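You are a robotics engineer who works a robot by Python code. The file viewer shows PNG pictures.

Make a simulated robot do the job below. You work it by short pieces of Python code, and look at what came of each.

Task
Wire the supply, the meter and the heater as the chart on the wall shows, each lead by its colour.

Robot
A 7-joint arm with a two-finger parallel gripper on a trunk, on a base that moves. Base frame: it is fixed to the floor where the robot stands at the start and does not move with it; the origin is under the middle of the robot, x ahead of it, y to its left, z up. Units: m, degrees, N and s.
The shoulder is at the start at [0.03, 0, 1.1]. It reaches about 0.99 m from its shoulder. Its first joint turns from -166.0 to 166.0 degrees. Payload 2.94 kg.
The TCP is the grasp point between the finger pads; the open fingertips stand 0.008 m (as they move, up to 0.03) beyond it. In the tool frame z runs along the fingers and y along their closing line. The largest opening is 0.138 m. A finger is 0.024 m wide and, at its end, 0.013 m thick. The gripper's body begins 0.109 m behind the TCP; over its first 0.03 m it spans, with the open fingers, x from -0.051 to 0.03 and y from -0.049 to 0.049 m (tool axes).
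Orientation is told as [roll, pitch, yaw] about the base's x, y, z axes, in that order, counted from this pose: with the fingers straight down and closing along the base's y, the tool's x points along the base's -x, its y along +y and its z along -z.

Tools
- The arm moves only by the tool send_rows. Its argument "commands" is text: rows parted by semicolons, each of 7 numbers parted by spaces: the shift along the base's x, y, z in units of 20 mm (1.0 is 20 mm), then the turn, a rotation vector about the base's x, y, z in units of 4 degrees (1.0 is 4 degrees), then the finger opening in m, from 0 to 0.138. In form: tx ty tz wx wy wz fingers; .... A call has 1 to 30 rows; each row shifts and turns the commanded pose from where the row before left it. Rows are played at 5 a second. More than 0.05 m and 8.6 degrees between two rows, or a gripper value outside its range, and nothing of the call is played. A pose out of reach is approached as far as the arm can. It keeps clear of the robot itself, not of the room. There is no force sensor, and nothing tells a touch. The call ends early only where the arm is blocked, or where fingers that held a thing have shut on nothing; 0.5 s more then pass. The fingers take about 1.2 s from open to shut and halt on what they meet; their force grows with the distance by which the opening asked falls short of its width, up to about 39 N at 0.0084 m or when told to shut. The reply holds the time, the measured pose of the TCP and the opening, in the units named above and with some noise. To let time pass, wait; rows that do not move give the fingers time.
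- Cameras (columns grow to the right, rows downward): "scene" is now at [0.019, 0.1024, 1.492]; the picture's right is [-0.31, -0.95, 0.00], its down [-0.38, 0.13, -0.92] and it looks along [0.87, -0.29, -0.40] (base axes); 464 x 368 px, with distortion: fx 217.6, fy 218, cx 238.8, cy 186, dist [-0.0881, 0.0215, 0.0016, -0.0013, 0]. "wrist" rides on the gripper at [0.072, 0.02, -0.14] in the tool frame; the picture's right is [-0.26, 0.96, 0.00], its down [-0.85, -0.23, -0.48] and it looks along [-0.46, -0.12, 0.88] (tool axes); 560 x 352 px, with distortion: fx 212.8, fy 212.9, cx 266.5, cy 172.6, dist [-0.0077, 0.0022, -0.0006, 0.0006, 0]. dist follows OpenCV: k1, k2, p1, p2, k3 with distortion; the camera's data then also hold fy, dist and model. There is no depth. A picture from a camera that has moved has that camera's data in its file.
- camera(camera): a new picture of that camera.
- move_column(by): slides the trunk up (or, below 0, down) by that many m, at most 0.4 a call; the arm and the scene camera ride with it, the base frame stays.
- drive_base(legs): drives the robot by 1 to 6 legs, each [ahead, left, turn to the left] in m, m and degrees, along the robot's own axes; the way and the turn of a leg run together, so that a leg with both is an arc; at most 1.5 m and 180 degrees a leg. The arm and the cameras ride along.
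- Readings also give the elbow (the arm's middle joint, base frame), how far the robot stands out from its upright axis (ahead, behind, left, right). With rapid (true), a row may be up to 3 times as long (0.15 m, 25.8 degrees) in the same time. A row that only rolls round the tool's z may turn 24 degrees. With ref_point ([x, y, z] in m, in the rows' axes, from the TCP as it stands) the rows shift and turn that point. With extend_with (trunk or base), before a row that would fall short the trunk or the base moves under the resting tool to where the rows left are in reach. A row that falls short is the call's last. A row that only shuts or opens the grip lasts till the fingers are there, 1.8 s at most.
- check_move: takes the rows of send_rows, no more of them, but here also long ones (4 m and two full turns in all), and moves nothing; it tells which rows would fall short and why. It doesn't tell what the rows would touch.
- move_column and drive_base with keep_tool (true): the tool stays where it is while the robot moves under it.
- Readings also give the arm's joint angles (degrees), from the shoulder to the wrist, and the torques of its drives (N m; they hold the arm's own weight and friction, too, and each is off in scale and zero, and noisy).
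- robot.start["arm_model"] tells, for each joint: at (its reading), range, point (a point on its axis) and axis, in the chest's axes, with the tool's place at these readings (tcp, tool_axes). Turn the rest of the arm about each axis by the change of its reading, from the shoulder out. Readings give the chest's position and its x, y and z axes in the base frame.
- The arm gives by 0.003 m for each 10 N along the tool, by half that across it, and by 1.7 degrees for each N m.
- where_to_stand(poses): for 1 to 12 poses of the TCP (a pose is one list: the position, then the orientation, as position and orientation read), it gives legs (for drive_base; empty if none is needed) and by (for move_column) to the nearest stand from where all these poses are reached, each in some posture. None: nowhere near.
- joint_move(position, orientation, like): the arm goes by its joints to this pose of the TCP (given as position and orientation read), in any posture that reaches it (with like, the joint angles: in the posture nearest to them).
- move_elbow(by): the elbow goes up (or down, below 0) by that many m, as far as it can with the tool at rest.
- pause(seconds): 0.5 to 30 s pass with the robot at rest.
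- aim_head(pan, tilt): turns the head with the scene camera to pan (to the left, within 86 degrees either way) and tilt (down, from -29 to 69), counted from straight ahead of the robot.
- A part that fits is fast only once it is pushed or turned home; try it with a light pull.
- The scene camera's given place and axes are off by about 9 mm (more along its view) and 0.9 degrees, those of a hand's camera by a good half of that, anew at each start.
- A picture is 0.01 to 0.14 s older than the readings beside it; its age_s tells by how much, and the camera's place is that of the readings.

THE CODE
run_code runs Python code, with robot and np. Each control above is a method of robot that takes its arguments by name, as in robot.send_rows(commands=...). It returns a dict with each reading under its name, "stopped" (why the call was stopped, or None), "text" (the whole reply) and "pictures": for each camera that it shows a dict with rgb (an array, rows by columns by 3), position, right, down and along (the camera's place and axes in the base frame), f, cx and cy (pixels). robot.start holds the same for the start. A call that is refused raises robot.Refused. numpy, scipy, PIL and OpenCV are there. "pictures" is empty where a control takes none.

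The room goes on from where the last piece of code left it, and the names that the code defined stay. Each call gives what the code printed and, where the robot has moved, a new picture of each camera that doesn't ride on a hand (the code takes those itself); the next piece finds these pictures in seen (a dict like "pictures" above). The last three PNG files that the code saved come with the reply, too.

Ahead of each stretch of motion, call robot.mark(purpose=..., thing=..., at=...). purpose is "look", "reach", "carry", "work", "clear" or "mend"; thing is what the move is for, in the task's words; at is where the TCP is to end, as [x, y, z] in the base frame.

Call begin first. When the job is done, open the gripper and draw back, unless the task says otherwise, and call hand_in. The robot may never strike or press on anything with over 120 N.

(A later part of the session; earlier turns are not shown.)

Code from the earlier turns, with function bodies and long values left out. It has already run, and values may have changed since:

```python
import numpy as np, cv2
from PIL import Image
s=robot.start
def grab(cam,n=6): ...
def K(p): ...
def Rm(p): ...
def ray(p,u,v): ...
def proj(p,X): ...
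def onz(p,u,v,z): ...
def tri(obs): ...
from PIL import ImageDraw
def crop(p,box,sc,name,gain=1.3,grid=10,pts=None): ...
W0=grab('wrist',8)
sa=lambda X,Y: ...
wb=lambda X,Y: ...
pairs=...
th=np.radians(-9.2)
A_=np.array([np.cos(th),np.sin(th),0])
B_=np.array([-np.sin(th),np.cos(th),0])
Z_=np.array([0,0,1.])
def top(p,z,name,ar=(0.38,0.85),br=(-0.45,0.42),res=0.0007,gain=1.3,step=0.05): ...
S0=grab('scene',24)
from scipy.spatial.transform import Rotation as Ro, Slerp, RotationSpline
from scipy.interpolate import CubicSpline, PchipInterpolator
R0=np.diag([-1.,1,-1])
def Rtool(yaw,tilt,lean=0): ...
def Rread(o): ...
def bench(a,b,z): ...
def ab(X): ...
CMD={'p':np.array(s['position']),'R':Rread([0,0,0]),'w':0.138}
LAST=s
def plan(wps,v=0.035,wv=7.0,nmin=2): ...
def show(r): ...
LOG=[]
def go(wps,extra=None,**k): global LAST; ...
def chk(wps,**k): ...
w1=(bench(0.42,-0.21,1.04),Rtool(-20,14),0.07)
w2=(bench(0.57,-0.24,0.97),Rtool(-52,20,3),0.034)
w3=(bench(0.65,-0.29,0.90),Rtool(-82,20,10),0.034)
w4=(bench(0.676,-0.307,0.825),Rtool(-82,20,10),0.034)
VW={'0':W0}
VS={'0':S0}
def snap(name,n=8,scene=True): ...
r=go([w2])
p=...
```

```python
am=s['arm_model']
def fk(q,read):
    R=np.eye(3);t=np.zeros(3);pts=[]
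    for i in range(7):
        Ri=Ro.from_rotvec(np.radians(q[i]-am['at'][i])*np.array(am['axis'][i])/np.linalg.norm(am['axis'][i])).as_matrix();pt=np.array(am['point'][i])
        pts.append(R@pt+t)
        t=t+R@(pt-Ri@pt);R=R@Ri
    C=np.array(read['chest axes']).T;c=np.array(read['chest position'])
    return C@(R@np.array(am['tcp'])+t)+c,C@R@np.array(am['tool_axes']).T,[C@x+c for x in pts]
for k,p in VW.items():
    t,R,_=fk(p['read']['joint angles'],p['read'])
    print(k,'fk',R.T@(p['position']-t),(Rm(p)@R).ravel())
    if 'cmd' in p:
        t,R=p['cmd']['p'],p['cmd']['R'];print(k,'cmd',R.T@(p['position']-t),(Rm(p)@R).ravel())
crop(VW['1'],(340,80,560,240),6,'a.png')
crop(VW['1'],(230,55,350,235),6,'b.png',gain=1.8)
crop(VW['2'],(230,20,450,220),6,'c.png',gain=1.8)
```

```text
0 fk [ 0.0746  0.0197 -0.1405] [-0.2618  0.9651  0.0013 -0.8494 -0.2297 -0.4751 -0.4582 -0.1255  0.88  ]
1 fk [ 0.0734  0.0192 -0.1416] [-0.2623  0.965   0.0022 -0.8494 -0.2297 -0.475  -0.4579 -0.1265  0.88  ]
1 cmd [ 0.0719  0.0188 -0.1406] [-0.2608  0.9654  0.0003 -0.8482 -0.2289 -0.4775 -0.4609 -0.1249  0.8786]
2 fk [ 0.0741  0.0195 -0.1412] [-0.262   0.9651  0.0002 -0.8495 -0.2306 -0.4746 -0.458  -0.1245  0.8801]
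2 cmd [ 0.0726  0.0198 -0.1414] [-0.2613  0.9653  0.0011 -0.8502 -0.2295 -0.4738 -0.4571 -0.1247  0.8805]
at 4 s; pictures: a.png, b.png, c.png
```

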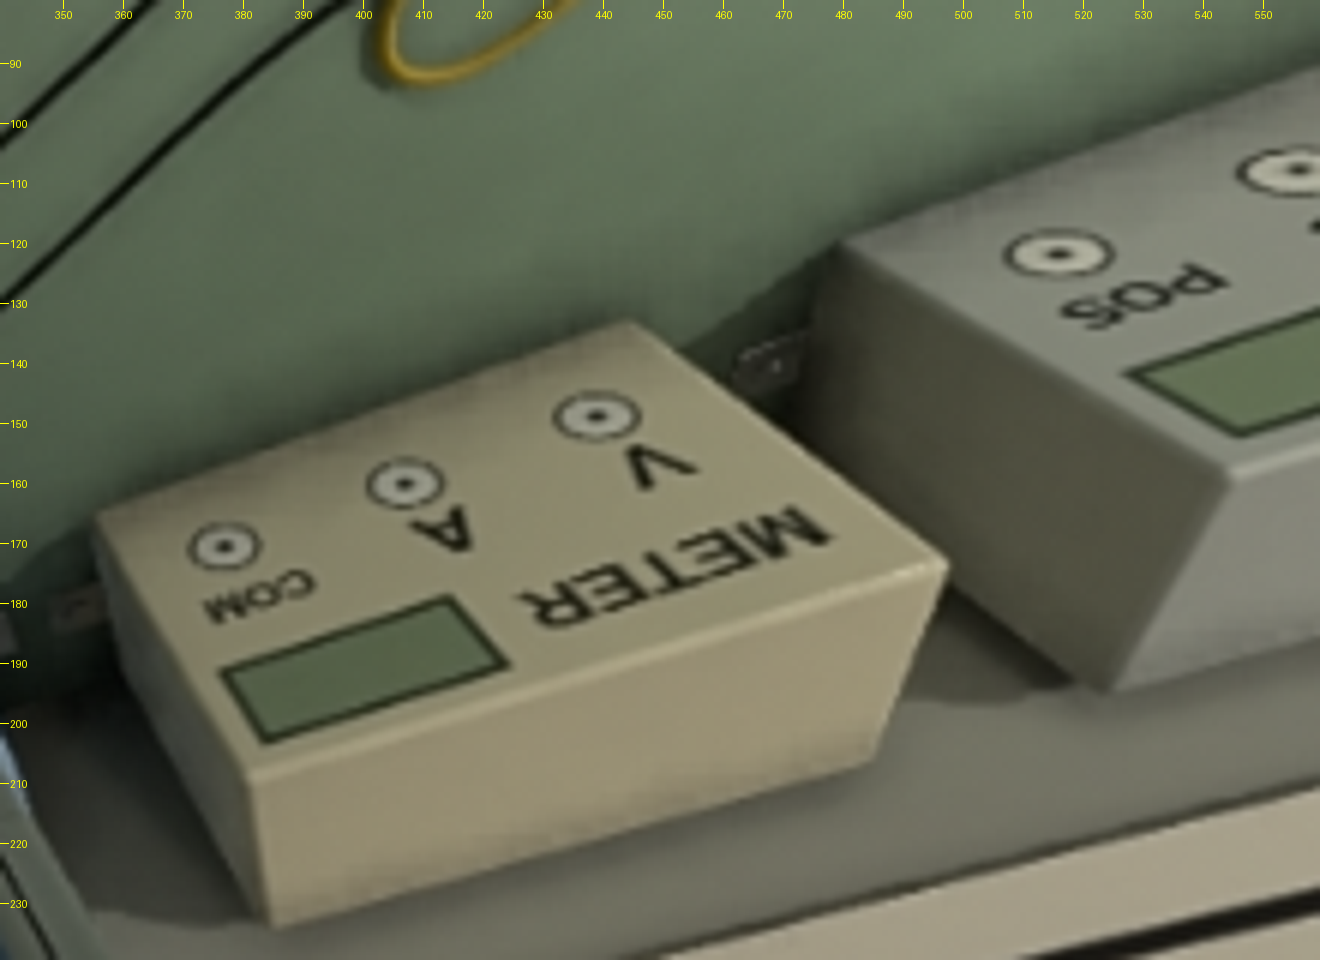

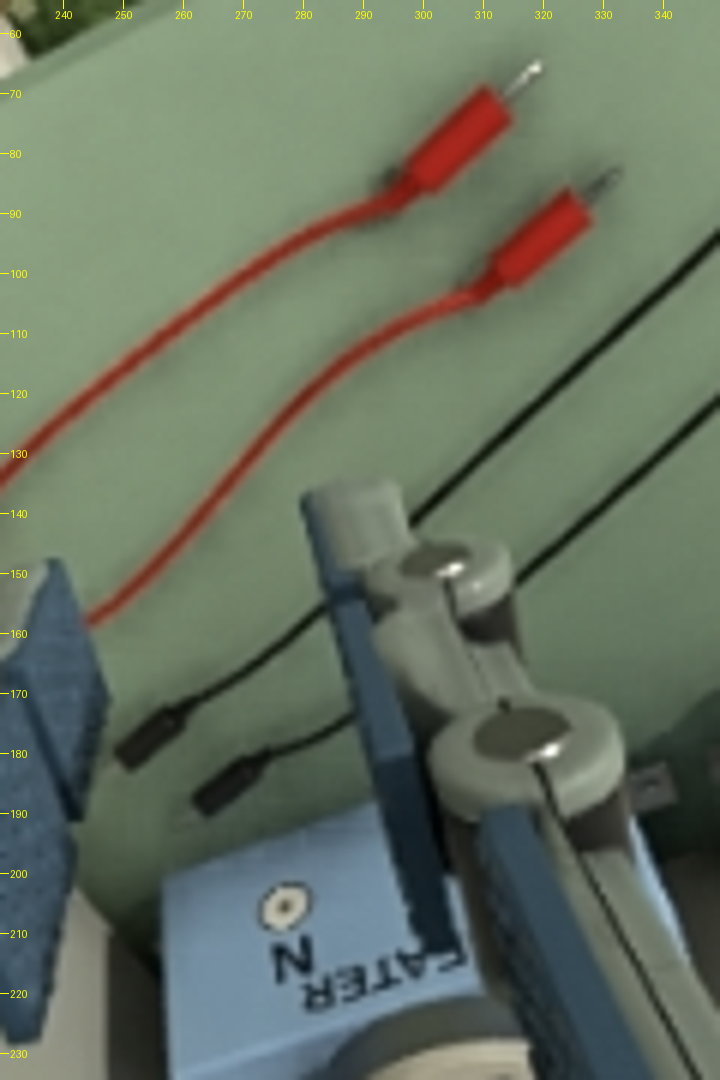

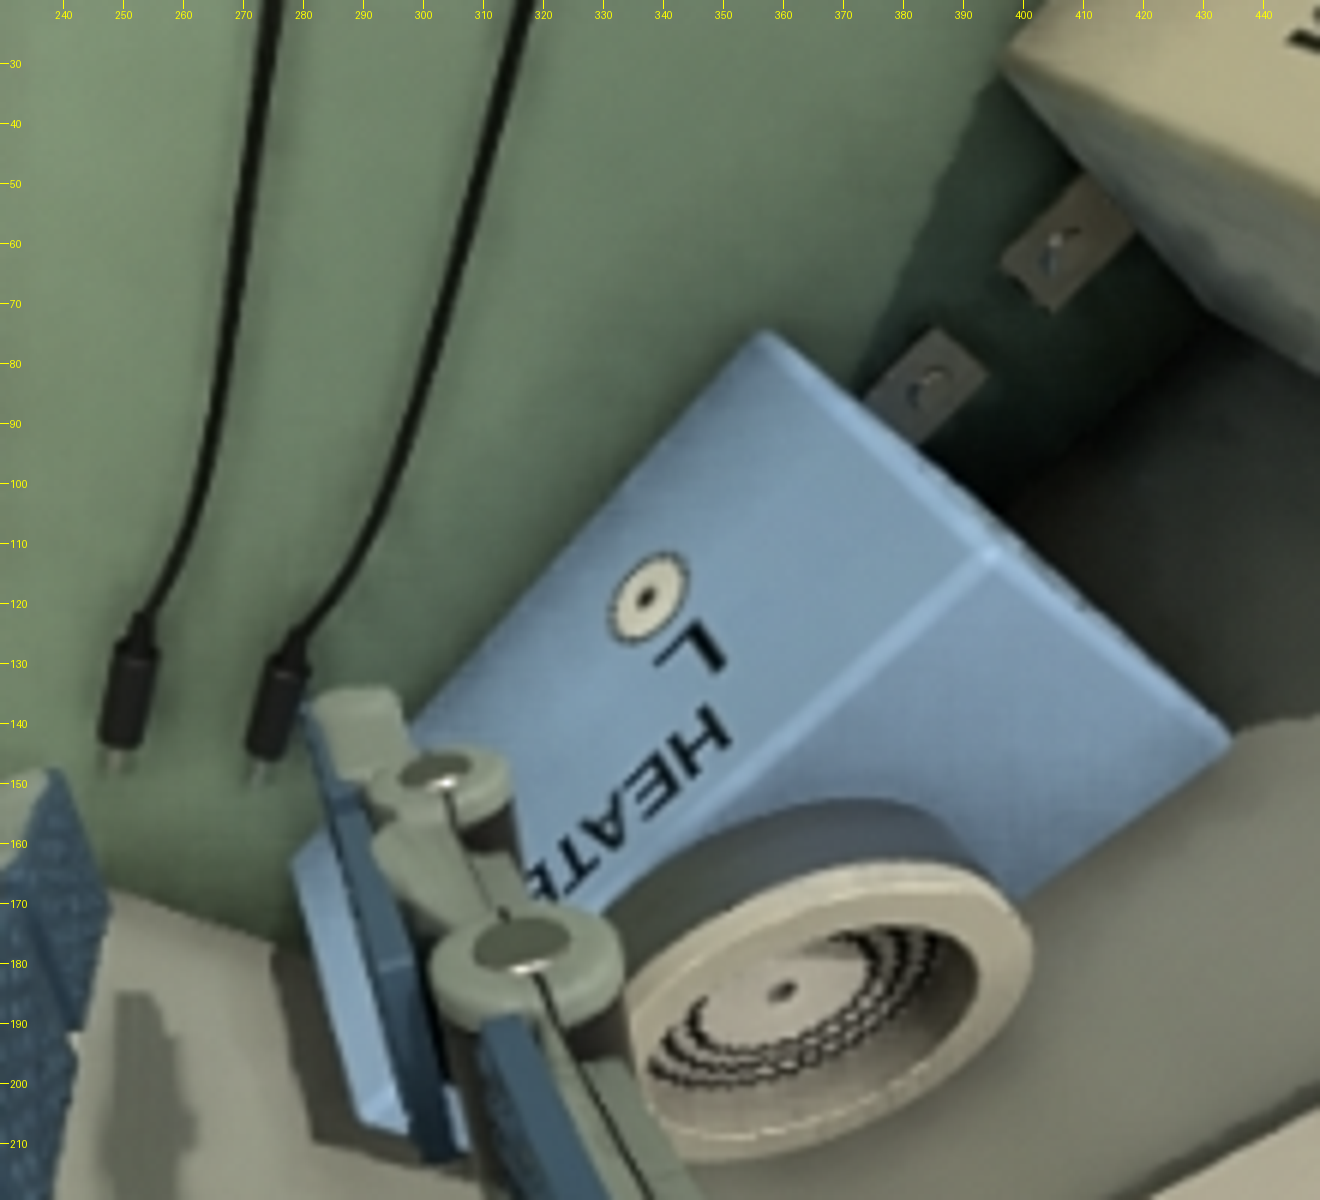

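```python
from scipy.optimize import least_squares
def dot(p,u,v,r=2):
    g=p['rgb'].mean(2)
    x0,y0=int(round(u)),int(round(v))
    sub=g[y0-1:y0+2,x0-1:x0+2];j,i=np.unravel_index(sub.argmin(),sub.shape);x0+=i-1;y0+=j-1
    ys,xs=np.mgrid[max(0,y0-r):min(g.shape[0],y0+r+1),max(0,x0-r):min(g.shape[1],x0+r+1)];z=g[ys,xs]
    m=(xs-x0)**2+(ys-y0)**2<=r*r+1
    xs,ys,z=xs[m],ys[m],z[m]
    def f(a):
        dx=xs-a[0];dy=ys-a[1]
        return a[2]-a[3]*np.exp(-((a[4]*dx+a[6]*dy)**2+(a[5]*dy)**2))-z
    o=least_squares(f,[x0,y0,z.max(),np.ptp(z),1.5/r,1.5/r,0]).x
    return (round(o[0],2),round(o[1],2))
OBS=[] # view,name,u,v,sigma
def add(view,name,u,v,sig=0.3): 
    global OBS
    OBS=[o for o in OBS if not(o[0]==view and o[1]==name)];OBS.append((view,name,float(u),float(v),sig))
def cv_(box,sc,X,Y): return (box[0]+X/sc-.5,box[1]+Y/sc-.5)
def adddot(view,name,u,v,r=2,sig=0.2):
    d=dot(VW[view],u,v,r);print(view,name,(round(u,1),round(v,1)),d);add(view,name,*d,sig)
for k,(a,b) in pairs.items():
    if k in('N','L','COM','A','V','GND','NEG','r1','r2','k1','k2'):
        add('S',k,*sa(*a)[1:],0.4);add('0',k,*wb(*b)[1:],0.3 if k[0] not in 'rk' else 0.6)
add('S','POS',*sa(378,335)[1:],0.4)
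for k,xy in {'COM':(225,546),'A':(405,483),'V':(597,416),'POS':(1059,254),'NEG':(1298,169)}.items(): adddot('1',k,*cv_((340,80),6,*xy))
adddot('1','N',*cv_((230,55),6,285,906))
for k,xy in {'r2':(459,140),'r1':(542,239),'k2':(149,739),'k1':(228,786)}.items(): add('1',k,*cv_((230,55),6,*xy),0.5)
for k,xy in {'k2':(129,697),'k1':(277,708)}.items(): add('2',k,*cv_((230,20),6,*xy),0.5)
adddot('2','L',*cv_((230,20),6,646,597));adddot('2','coil',*cv_((230,20),6,783,991));adddot('1','coil',306.5,238)
adddot('2','COM',446,5,3,0.4)
add('0','r1',324.5,204.3,0.6);add('0','r2',320.3,193.2,0.6);add('0','k1',265.3,251.9,.6);add('0','k2',259.3,242.9,.6)
crop(VW['2'],(400,0,560,260),5,'a.png');crop(VW['1'],(280,170,560,300),5,'b.png');crop(VW['0'],(240,180,345,275),12,'c.png',pts=[o[2:4] for o in OBS if o[0]=='0'],gain=1.7)
def corr(p,d):
    q=dict(p);R=Rm(p);q['position']=np.array(p['position'])+R.T@d[:3]
    R2=(R.T@Ro.from_rotvec(d[3:6]).as_matrix()).T;q['right'],q['down'],q['along']=R2;return q
PT={};DW=np.zeros(6);DS=np.zeros(6);DV={}
def ba(sp=0.0003,sr=0.04,verbose=True,cons=None):
    global DW,DS,DV,COV
    cnt={}
    for o in OBS: cnt[o[1]]=cnt.get(o[1],0)+1
    names=[n for n in cnt if cnt[n]>1];views=sorted({o[0] for o in OBS if o[0]!='S'})
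    V=lambda v:S0 if v=='S' else VW[v]
    X0=[tri([(V(o[0]),o[2],o[3]) for o in OBS if o[1]==n])[0] for n in names]
    by={v:[o for o in OBS if o[0]==v and o[1] in names] for v in views+['S']}
    nv=len(views)
    def f(x,det=False):
        dw,ds=x[:6],x[6:12];dv=x[12:12+6*nv].reshape(-1,6);X=x[12+6*nv:].reshape(-1,3)
        out=[dw[:3]/0.003,dw[3:]/np.radians(.33),ds[:3]/0.006,ds[3:]/np.radians(.6),(dv[:,:3]/sp).ravel(),(dv[:,3:]/np.radians(sr)).ravel()]
        for v,os_ in by.items():
            if not os_: continue
            q=corr(S0,ds) if v=='S' else corr(VW[v],dw+dv[views.index(v)])
            e=proj(q,X[[names.index(o[1]) for o in os_]])-np.array([o[2:4] for o in os_])
            if det: print(v,{o[1]:tuple(map(float,np.round(ee,1))) for o,ee in zip(os_,e)})
            out.append((e/np.array([o[4] for o in os_])[:,None]).ravel())
        if cons: out.append(cons(dict(zip(names,X)),dw))
        return np.concatenate(out)
    o=least_squares(f,np.r_[np.zeros(12+6*nv),np.ravel(X0)],x_scale=0.001,loss='soft_l1',f_scale=2)
    x=o.x;DW,DS=x[:6],x[6:12];DV=dict(zip(views,x[12:12+6*nv].reshape(-1,6)))
    COV=np.linalg.inv(o.jac.T@o.jac);sd=np.sqrt(np.diag(COV))
    if verbose: f(x,True)
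    print('cost',round(2*o.cost,1),'dof',len(o.fun)-len(x),'DW mm',DW[:3]*1e3,'+-',sd[:3]*1e3,'deg',np.degrees(DW[3:]),'+-',np.degrees(sd[3:6]));print('DS',DS[:3]*1e3,np.degrees(DS[3:]))
    for i,n in enumerate(names):
        PT[n]=x[12+6*nv+3*i:][:3]
        if verbose: print(n,PT[n],'bench',ab(PT[n]),'sd mm',np.round(sd[12+6*nv+3*i:][:3]*1e3,1))
def cam(v): return corr(VW[v],DW+DV.get(v,0))
ba()
```

```text
1 COM (377.0, 170.5) (np.float64(376.94), np.float64(170.6))
1 A (407.0, 160.0) (np.float64(407.01), np.float64(160.18))
1 V (439.0, 148.8) (np.float64(438.99), np.float64(148.89))
1 POS (516.0, 121.8) (np.float64(516.02), np.float64(121.85))
1 NEG (555.8, 107.7) (np.float64(556.04), np.float64(107.76))
1 N (277.0, 205.5) (np.float64(277.01), np.float64(205.61))
2 L (337.2, 119.0) (np.float64(337.25), np.float64(119.13))
2 coil (360.0, 184.7) (np.float64(360.35), np.float64(184.63))
1 coil (306.5, 238) (np.float64(306.55), np.float64(237.86))
2 COM (446, 5) (np.float64(445.87), np.float64(4.57))
0 {'N': (-0.0, 0.2), 'L': (0.0, -0.0), 'COM': (0.1, 0.1), 'A': (-0.0, 0.1), 'V': (0.1, 0.0), 'GND': (-0.0, 0.0), 'NEG': (-0.2, -0.0), 'r1': (0.2, 0.7), 'r2': (-0.2, 0.5), 'k1': (0.5, -0.3), 'k2': (-0.0, 0.1)}
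1 {'COM': (0.0, -0.1), 'A': (-0.0, -0.0), 'V': (-0.0, 0.0), 'POS': (0.0, 0.0), 'NEG': (0.0, -0.0), 'N': (-0.0, -0.1), 'r2': (-0.0, -0.2), 'r1': (-0.2, -0.1), 'k2': (-0.1, -0.1), 'k1': (-0.2, 0.1), 'coil': (0.0, -0.1)}
2 {'k2': (0.0, -0.0), 'k1': (0.1, 0.0), 'L': (0.0, 0.0), 'coil': (0.0, 0.1), 'COM': (-0.1, 0.1)}
S {'N': (0.0, -0.3), 'L': (0.1, 0.1), 'COM': (0.0, -0.1), 'A': (-0.0, 0.0), 'V': (-0.0, 0.2), 'GND': (-0.0, 0.0), 'NEG': (-0.1, -0.1), 'r1': (-0.1, 0.2), 'r2': (-0.1, 0.1), 'k1': (0.2, 0.0), 'k2': (-0.1, -0.2), 'POS': (0.0, 0.0)}
cost 20.9 dof 39 DW mm [ 3.5485  1.5531 -0.7998] +- [2.4863 2.6421 2.5087] deg [-0.0526  0.4243  0.2782] +- [0.144  0.2388 0.2337]
DS [-3.338  2.416 -6.225] [-0.3476 -0.1038 -0.1774]
N [ 0.6435 -0.4032  0.8421] bench [ 0.6996 -0.2951  0.8421] sd mm [4.2 2.5 5. ]
L [ 0.6587 -0.3247  0.8405] bench [ 0.7021 -0.2152  0.8405] sd mm [3.2 2.2 4.4]
COM [ 0.6831 -0.1762  0.8414] bench [ 0.7025 -0.0647  0.8414] sd mm [3.8 2.7 4.6]
A [ 0.6952 -0.1166  0.8402] bench [ 0.7049 -0.004   0.8402] sd mm [4.9 2.9 5.2]
V [ 0.7053 -0.0571  0.8402] bench [0.7053 0.0564 0.8402] sd mm [5.  3.2 5.3]
GND [0.7443 0.1891 0.8429] bench [0.7045 0.3057 0.8429] sd mm [6.7 5.  6.3]
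NEG [0.7358 0.1302 0.8412] bench [0.7055 0.2462 0.8412] sd mm [5.5 4.4 5.6]
r1 [ 0.4771 -0.2048  0.8073] bench [ 0.5037 -0.1259  0.8073] sd mm [3.  2.5 5.4]
r2 [ 0.4393 -0.2112  0.8058] bench [ 0.4674 -0.1383  0.8058] sd mm [2.6 2.4 5.2]
k1 [ 0.6054 -0.4016  0.8065] bench [ 0.6618 -0.2997  0.8065] sd mm [3.  2.4 4.9]
k2 [ 0.5652 -0.4104  0.8062] bench [ 0.6235 -0.3148  0.8062] sd mm [2.5 2.2 4.6]
POS [0.7262 0.0711 0.8409] bench [0.7055 0.1863 0.8409] sd mm [5.4 4.1 5.5]
coil [ 0.701  -0.3711  0.914 ] bench [ 0.7513 -0.2543  0.914 ] sd mm [4.  2.3 4. ]
at 4 s; pictures: a.png, b.png, c.png
```

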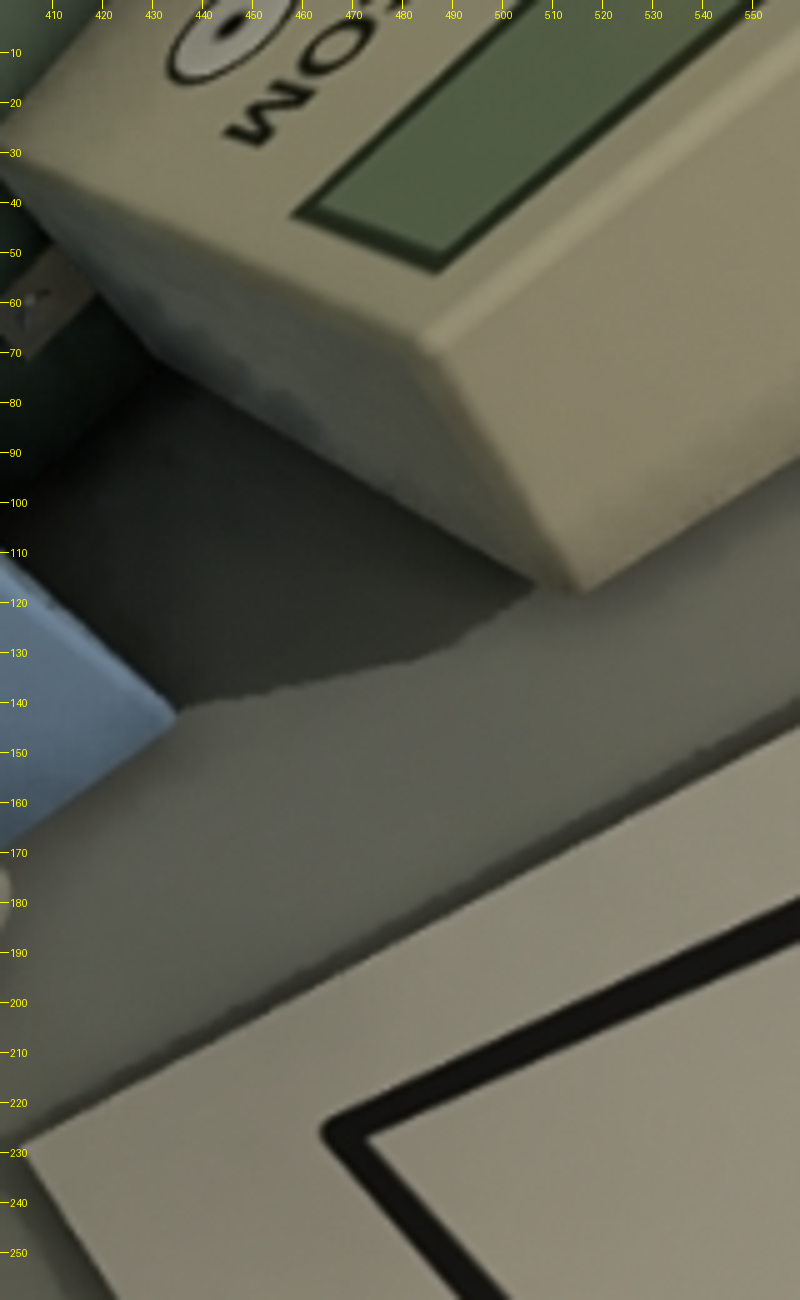

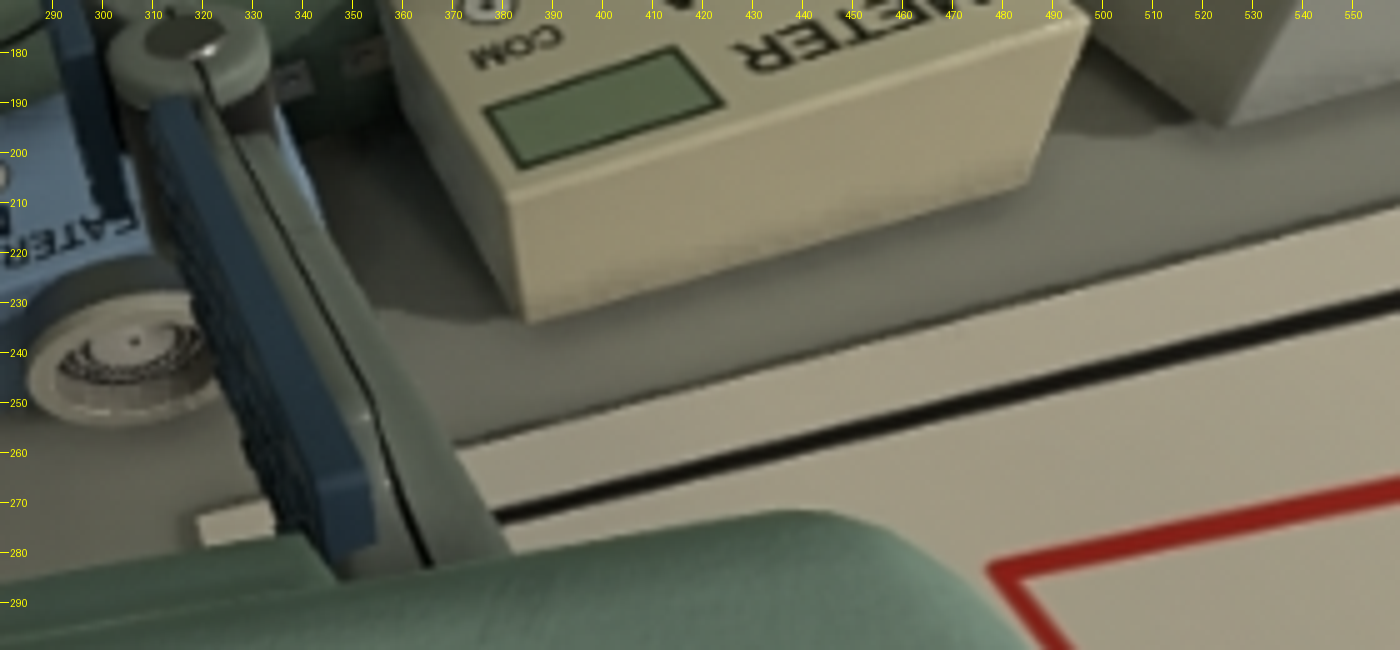

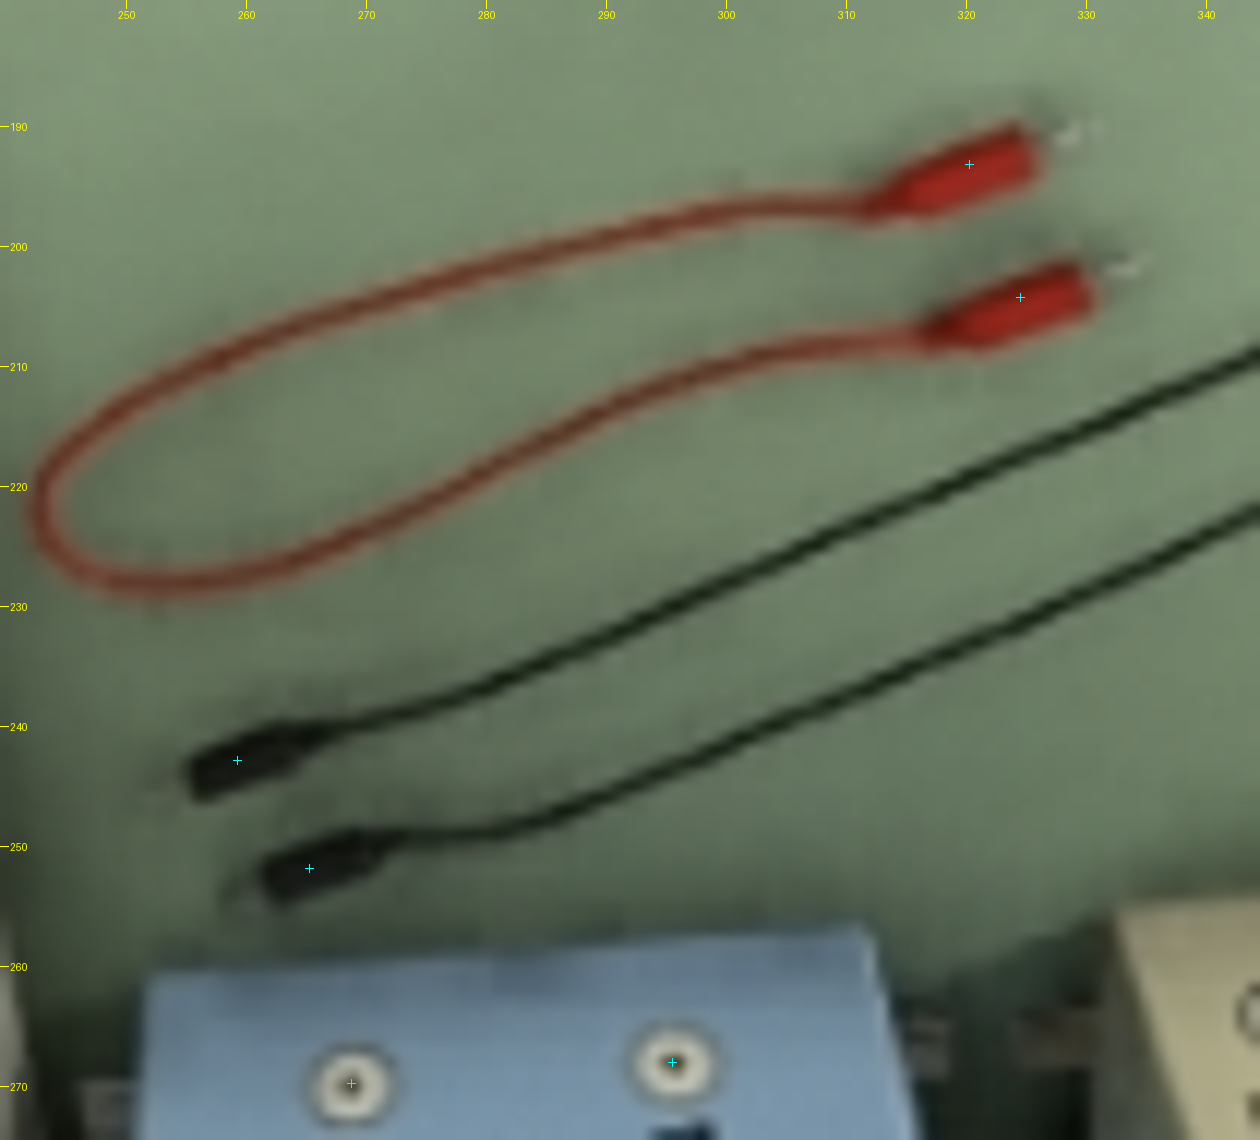

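```python
for k,a,b in [('d1',(289,213),(484,108)),('d2',(438,275),(523,171)),('ch',(16,1145),(196,516))]:
    add('2',k,*cv_((400,0),5,*a),0.5);add('1',k,*cv_((280,170),5,*b),0.4)
crop(VW['2'],(175,125,345,245),8,'a.png',gain=1.9)
crop(VW['0'],(60,160,200,290),9,'b.png',gain=2.2)
crop(VW['0'],(340,115,500,235),8,'c.png',gain=2.2)
```

```text
at 4 s; pictures: a.png, b.png, c.png
```

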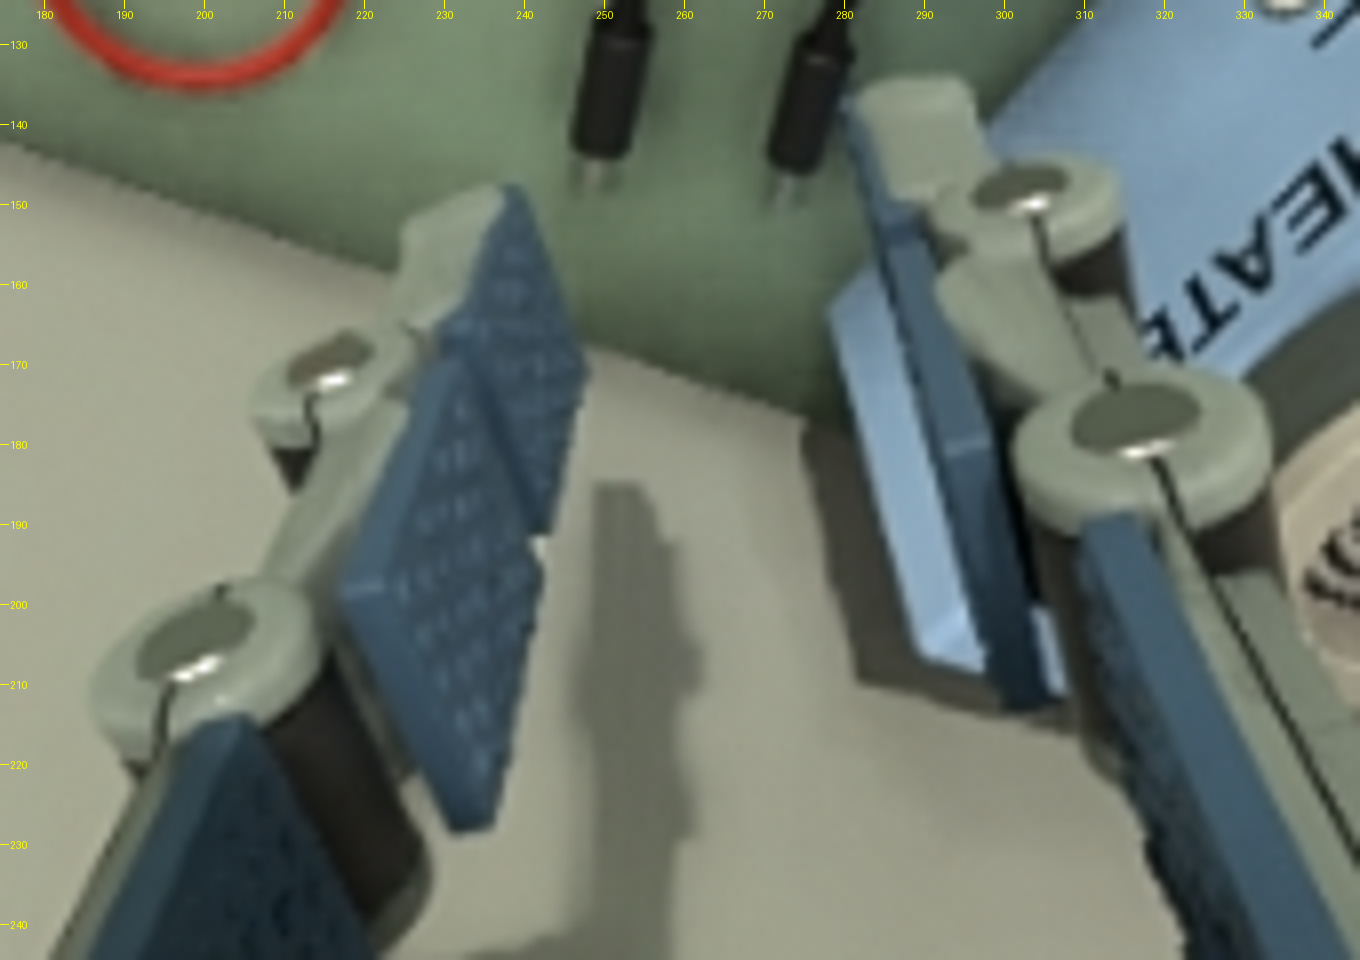

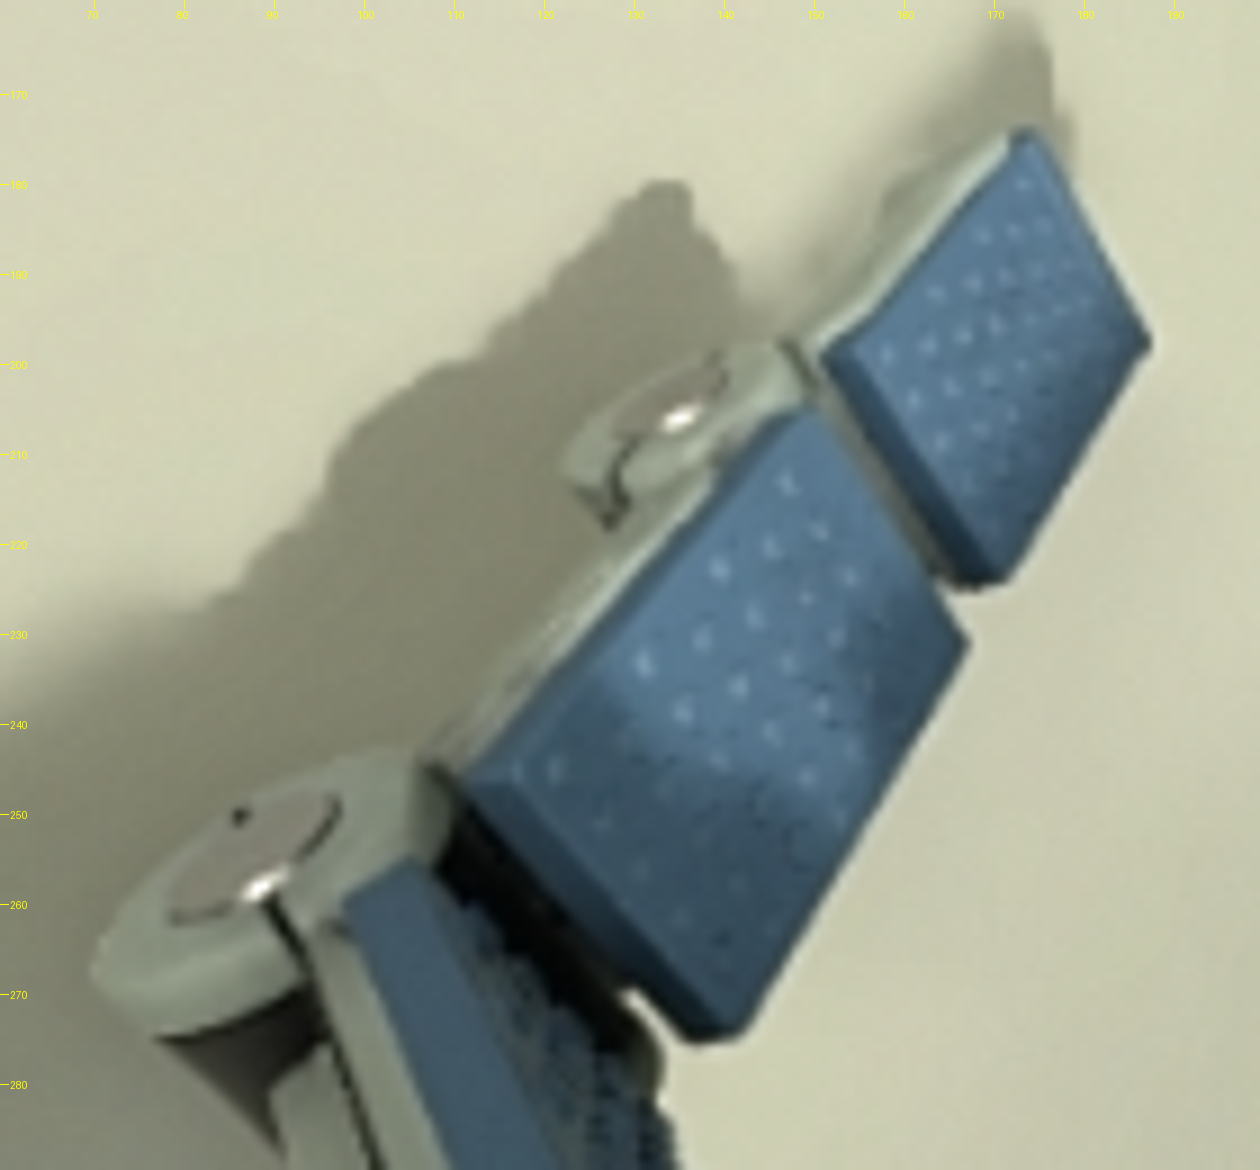

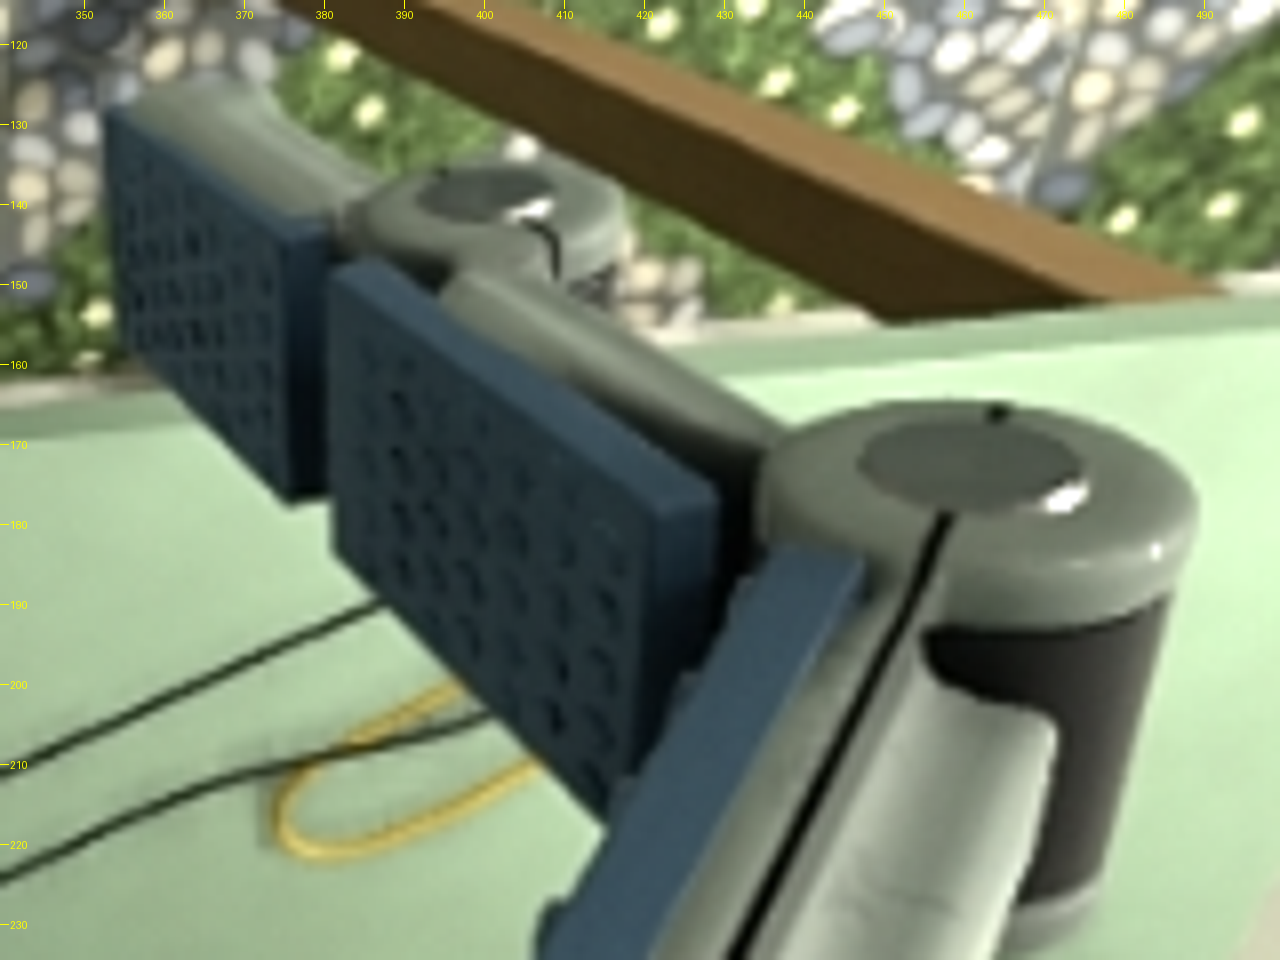

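```python
HR=Ro.from_matrix(np.array([[-0.2621,0.9650,0.0010],[-0.8490,-0.2300,-0.4757],[-0.4588,-0.1255,0.8796]])).as_matrix()
HP=np.array([0.0724,0.0196,-0.1404])
CT=dict(W0);CT['position']=HP;CT['right'],CT['down'],CT['along']=HR
FO=[]
def fadd(w,side,box,sc,d):
    for k,xy in d.items(): FO.append((w,side,k,*cv_(box,sc,*xy)))
fadd(0.138,-1,(60,160),9,dict(A=(1032,126),B=(1154,345),C=(853,347),D=(1006,585),E=(812,402),F=(972,642),G=(511,775),H=(742,1040),P=(674,395),Q=(254,857)))
fadd(0.138,1,(340,115),8,dict(A=(102,108),B=(113,348),C=(285,228),D=(287,507),E=(328,270),F=(330,552),G=(657,505),P=(486,194),Q=(972,463)))
fadd(0.0343,-1,(175,125),8,dict(A=(521,183),B=(590,372),D=(552,533),F=(545,570),G=(378,588),H=(493,830),P=(330,362),Q=(196,640)))
fadd(0.0343,1,(175,125),8,dict(A=(837,95),G=(946,450),H=(1004,712),P=(1020,189),Q=(1135,418)))
E0=np.array([0.008,0.028,0.012,0.022,0.025,0.052,0.0,0.013,0.01,0.024,0.013,0.012,0.056,0,0,0.012])
def fmodel(e,w,side,k):
    zt=e[0] if w>0.1 else e[1]; sl=e[13] if w>0.1 else e[14]
    if k in 'PQ':
        x,dy,dz=e[7:10] if k=='P' else e[10:13]
    else:
        x=(e[2] if k in 'ABCD' else e[15])*(1 if k in 'ACEG' else -1);dy=0;dz={'A':0,'B':0,'C':e[3],'D':e[3],'E':e[4],'F':e[4],'G':e[5],'H':e[5]}[k]
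    return [x,side*(w/2+e[6]+dy+sl*dz),zt-dz]
def fres(dw,e):
    X=[fmodel(e,*o[:3]) for o in FO]
    r=(proj(corr(CT,dw),X)-np.array([o[3:] for o in FO])).ravel()/0.5
    return np.r_[r,(e[0]-0.008)/0.001,e[6]/0.001,(e-E0)/0.03]
o=least_squares(lambda x:np.r_[fres(x[:6],x[6:]),x[:3]/0.003,x[3:6]/np.radians(.33)],np.r_[np.zeros(6),E0],x_scale=0.001)
sd=np.sqrt(np.diag(np.linalg.inv(o.jac.T@o.jac)))
print(o.x[:3]*1e3,np.degrees(o.x[3:6]),sd[:3]*1e3,o.x[6:],2*o.cost,len(o.fun));print(np.round(o.fun[:2*len(FO)]*.5,1))
```

```text
[1.598  0.3118 1.4046] [-0.1789  0.4754  0.387 ] [0.3547 0.7927 1.126 ] [0.0079 0.0291 0.012  0.0323 0.0387 0.0718 0.0001 0.0127 0.0124 0.0353
 0.013  0.012  0.0756 0.0375 0.0352 0.0116] 31.88238592150845 88
[ 0.2  0.1 -0.2 -0.1  0.2 -0.2  0.4  0.1  0.   0.1 -0.   0.  -0.2 -0.1
 -0.6 -0.3  0.   0.6 -0.  -0.2 -0.2 -0.3  0.9 -0.6 -0.6  0.6  0.2  0.4
 -0.2  0.   0.1 -0.4 -0.   0.2 -0.2 -0.  -0.   0.1 -0.1 -0.3 -0.1  0.1
  0.4  0.3  0.1  0.3  0.3 -0.6 -0.1 -0.3 -0.1 -0.1 -0.1  0.   0.1  0.2
 -0.3  0.   0.8  0.5  0.  -0.4 -0.   0.1]
at 4 s; pictures: none, as the robot has not moved
```

```python
# condense the finger fit to a gaussian on dw
o=least_squares(lambda x:np.r_[fres(x[:6],x[6:]),x[:3]/0.1,x[3:6]/0.3],np.r_[np.zeros(6),E0],x_scale=0.001)
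FC=np.linalg.inv(o.jac.T@o.jac)[:6,:6]+np.diag([0.0004**2]*3+[np.radians(.1)**2]*3);FM=o.x[:6];FL=np.linalg.cholesky(np.linalg.inv(FC)).T
def cons(P,dw):
    r=list(FL@(dw-FM))
    for a,b in (('GND','NEG'),('NEG','POS'),('V','A'),('A','COM'),('L','N')): r.append((P[a][2]-P[b][2])/0.0002)
    for a,b,c in (('GND','NEG','POS'),('V','A','COM')): r+=list((P[a]+P[c]-2*P[b])/0.0002)
    for a in ('r1','r2','k2'): r.append((P[a][2]-P['k1'][2])/0.0004)
    return np.array(r)
ba(cons=cons)
c2=cam('2');c1=cam('1');c0=cam('0');cs=corr(S0,DS)
ZP=PT['k1'][2]
top(c2,ZP,'a.png',ar=(0.52,0.74),br=(-0.42,-0.16),res=0.00022,gain=1.9,step=0.01)
top(c1,ZP,'b.png',ar=(0.42,0.56),br=(-0.22,-0.06),res=0.00015,gain=1.5,step=0.01)
print('heater top FL',ab(tri([(c2,*cv_((230,20),6,993,553)),(cs,*sa(940,199)[1:])])[0]))
print('heater bottom FL',ab(tri([(c2,*cv_((230,20),6,764,329)),(c0,*wb(389,470)[1:])])[0]))
print('table corner',ab(tri([(c2,81,109),(c1,163,110)])[0]))
```

```text
0 {'N': (-0.1, 0.2), 'L': (0.1, -0.0), 'COM': (0.1, 0.0), 'A': (0.1, 0.1), 'V': (0.1, 0.1), 'GND': (-0.2, -0.1), 'NEG': (-0.0, 0.0), 'r1': (0.1, 0.6), 'r2': (-0.2, 0.5), 'k1': (0.5, -0.3), 'k2': (0.0, 0.1)}
1 {'COM': (0.1, -0.1), 'A': (0.0, -0.1), 'V': (-0.0, 0.1), 'POS': (-0.0, -0.0), 'NEG': (0.1, 0.0), 'N': (0.0, -0.1), 'r2': (-0.0, -0.2), 'r1': (-0.3, -0.0), 'k2': (-0.1, -0.1), 'k1': (-0.2, 0.1), 'coil': (0.0, -0.1), 'd1': (-0.3, 0.0), 'd2': (-0.3, -0.0), 'ch': (0.0, 0.0)}
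2 {'k2': (-0.0, -0.0), 'k1': (0.1, 0.0), 'L': (0.0, 0.0), 'coil': (0.0, 0.0), 'COM': (-0.1, 0.3), 'd1': (0.1, -0.1), 'd2': (0.2, -0.0), 'ch': (-0.0, -0.0)}
S {'N': (-0.1, -0.3), 'L': (0.1, 0.1), 'COM': (-0.0, -0.1), 'A': (0.1, 0.0), 'V': (0.1, 0.1), 'GND': (-0.1, 0.0), 'NEG': (-0.1, -0.1), 'r1': (-0.2, 0.2), 'r2': (-0.0, 0.0), 'k1': (0.1, 0.0), 'k2': (-0.1, -0.2), 'POS': (0.1, 0.0)}
cost 28.3 dof 62 DW mm [1.5887 0.7558 1.2011] +- [0.5189 0.7394 1.0995] deg [-0.0114  0.4956  0.362 ] +- [0.0954 0.1051 0.1041]
DS [-2.0681  3.1712 -5.1408] [-0.4098 -0.0714 -0.1014]
N [ 0.6443 -0.4052  0.8384] bench [ 0.7008 -0.297   0.8384] sd mm [2.3 1.4 2.3]
L [ 0.658  -0.3259  0.8384] bench [ 0.7017 -0.2165  0.8384] sd mm [1.8 1.1 2.3]
COM [ 0.6831 -0.1774  0.839 ] bench [ 0.7027 -0.0659  0.839 ] sd mm [2.1 1.  2.4]
A [ 0.6936 -0.1181  0.839 ] bench [ 0.7036 -0.0057  0.839 ] sd mm [2.3 1.2 2.4]
V [ 0.7042 -0.0589  0.839 ] bench [0.7045 0.0545 0.839 ] sd mm [2.5 1.4 2.4]
GND [0.7458 0.1885 0.8399] bench [0.7061 0.3053 0.8399] sd mm [3.3 2.7 2.8]
NEG [0.7355 0.1289 0.8399] bench [0.7054 0.2448 0.8399] sd mm [3.1 2.4 2.8]
r1 [ 0.4773 -0.206   0.8041] bench [ 0.5041 -0.1271  0.8041] sd mm [1.5 1.1 2.2]
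r2 [ 0.4387 -0.2124  0.804 ] bench [ 0.4671 -0.1396  0.804 ] sd mm [1.3 1.  2.2]
k1 [ 0.6048 -0.4029  0.8041] bench [ 0.6614 -0.301   0.8041] sd mm [1.5 1.4 2.2]
k2 [ 0.5644 -0.4115  0.804 ] bench [ 0.6229 -0.316   0.804 ] sd mm [1.3 1.4 2.2]
POS [0.7252 0.0693 0.8399] bench [0.7048 0.1843 0.8399] sd mm [3.1 2.1 2.8]
coil [ 0.7008 -0.3728  0.9115] bench [ 0.7514 -0.256   0.9115] sd mm [2.8 1.7 2.2]
d1 [ 0.676  -0.201   0.8899] bench [ 0.6994 -0.0903  0.8899] sd mm [5.6 1.1 5. ]
d2 [ 0.678  -0.2009  0.9203] bench [ 0.7014 -0.0899  0.9203] sd mm [7.1 1.2 5.3]
ch [ 0.7525 -0.3834  0.9691] bench [ 0.8041 -0.2582  0.9691] sd mm [6.4 3.2 2.8]
heater top FL [ 0.7247 -0.1637  0.8807]
heater bottom FL [ 0.7022 -0.1618  0.8035]
table corner [ 0.4065 -0.3807  0.7997]
at 4 s; pictures: a.png, b.png
```

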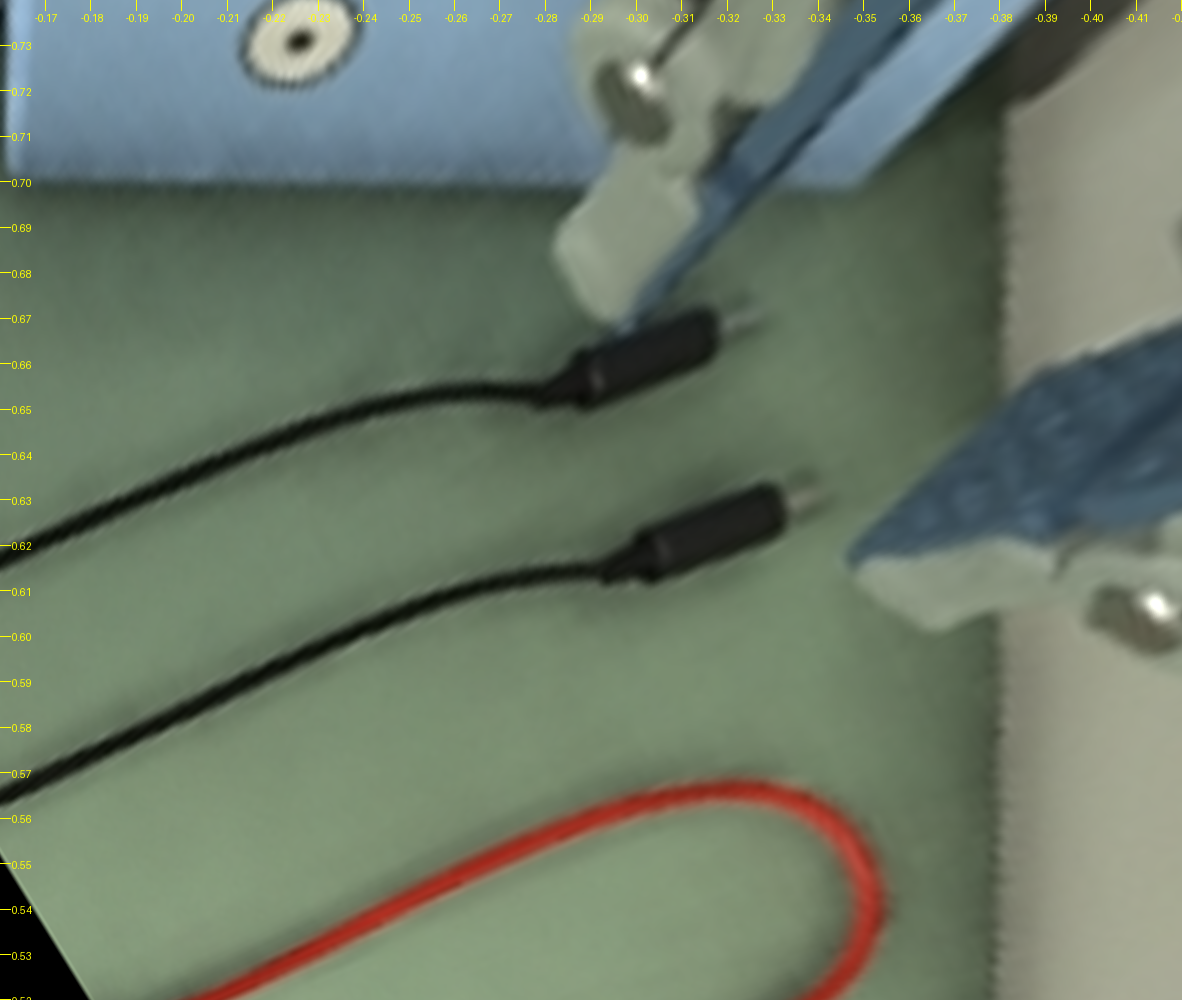

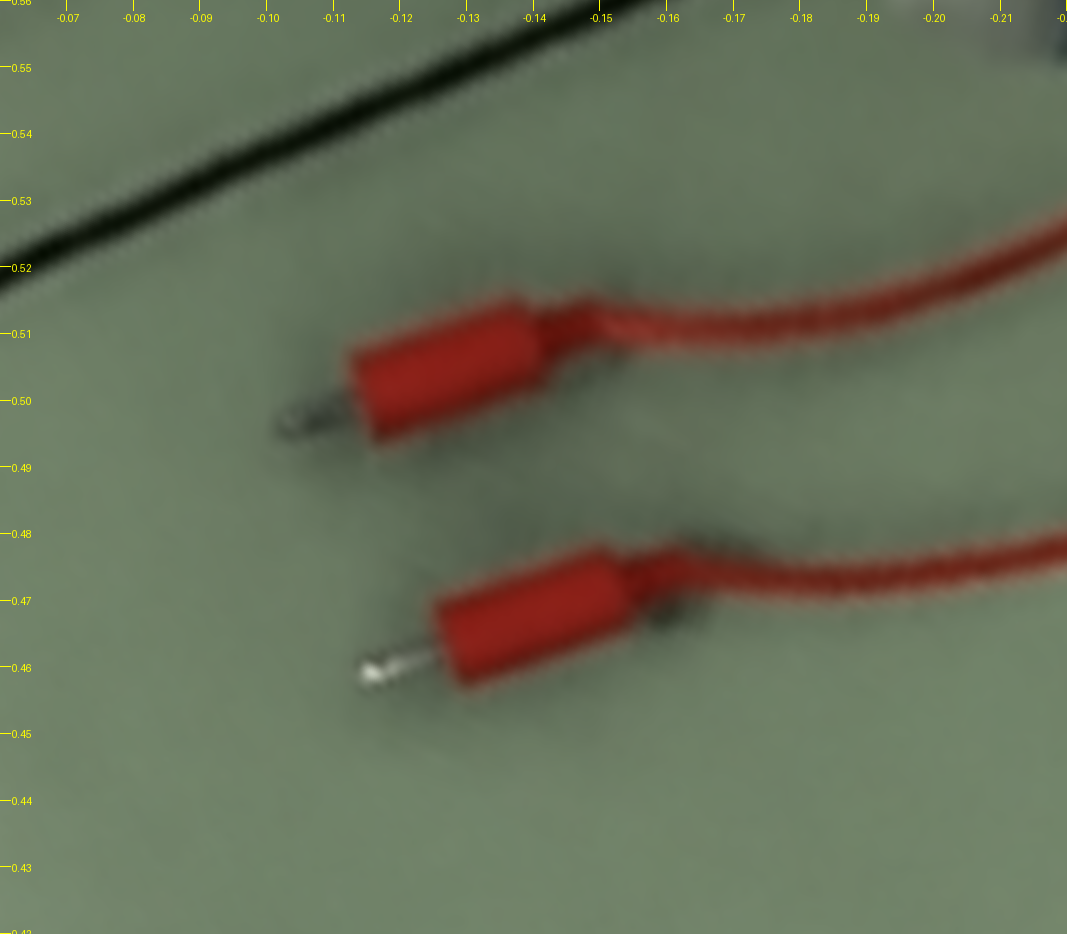

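```python
def onplane(p,u,v,n,d):
    o,r=ray(p,u,v);n=np.array(n,float);return o+r*(d-o@n)/(r@n)
ct=corr(CT,DW)
for uv in [(316.4,176.8),(322,190),(353,249),(365,282),(381,279),(333,180),(186,211),(158,294)]: print(uv,onplane(ct,*uv,[1,0,0],0.0115))
print('heater top',ab(onplane(c2,*cv_((230,20),6,993,553),A_,0.703)))
def gpose(c,yaw,tilt,lean,g):
    R=Rtool(yaw,tilt,lean);return np.array(c)-R@np.array(g),R
G0=np.array([-0.001,0,0.0255])
pg,Rg=gpose(PT['k1'],-79.7,14,4,G0)
pre=pg-0.045*Rg[:,2]-0.004*A_
r=go([(pre,Rg,0.026)])
p=snap('3');crop(p,(0,0,560,352),2,'a.png',grid=20,gain=1.6)
crop(p,(175,85,345,245),7,'b.png',gain=1.9,pts=list(proj(ct,[fmodel(o.x[6:],0.026,sd_,k) for sd_ in(-1,1) for k in 'ABPQ']))+list(proj(cam('3'),[PT['k1'],PT['k2']])))
```

```text
(316.4, 176.8) [ 0.0115  0.0323 -0.0444]
(322, 190) [ 0.0115  0.0322 -0.0568]
(353, 249) [ 0.0115  0.0337 -0.0919]
(365, 282) [ 0.0115  0.0329 -0.1031]
(381, 279) [ 0.0115  0.0372 -0.1031]
(333, 180) [ 0.0115  0.039  -0.0507]
(186, 211) [ 0.0115 -0.0398 -0.0479]
(158, 294) [ 0.0115 -0.0338 -0.0951]
heater top [ 0.703  -0.1626  0.8981]
6 rows
t 5.9 stopped None pos [0.5954, -0.3863, 0.8717] ori [4.0, -13.7, -80.7] w 0.0269
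  q [9.6, 60.4, -42.1, 67.9, 36.2, 51.7, 29.5] tau [-0.13, -21.37, -4.56, -7.11, -0.08, -0.37, -0.07] elbow [0.3474, -0.0783, 1.256] chest [0.0003, 0.0001, 1.0996]
  err mm [ 2.4549 -0.9103 -0.354 ] deg [ 0.2426  0.1598 -0.0328]
at 6 s; pictures: scene, a.png, b.png
```

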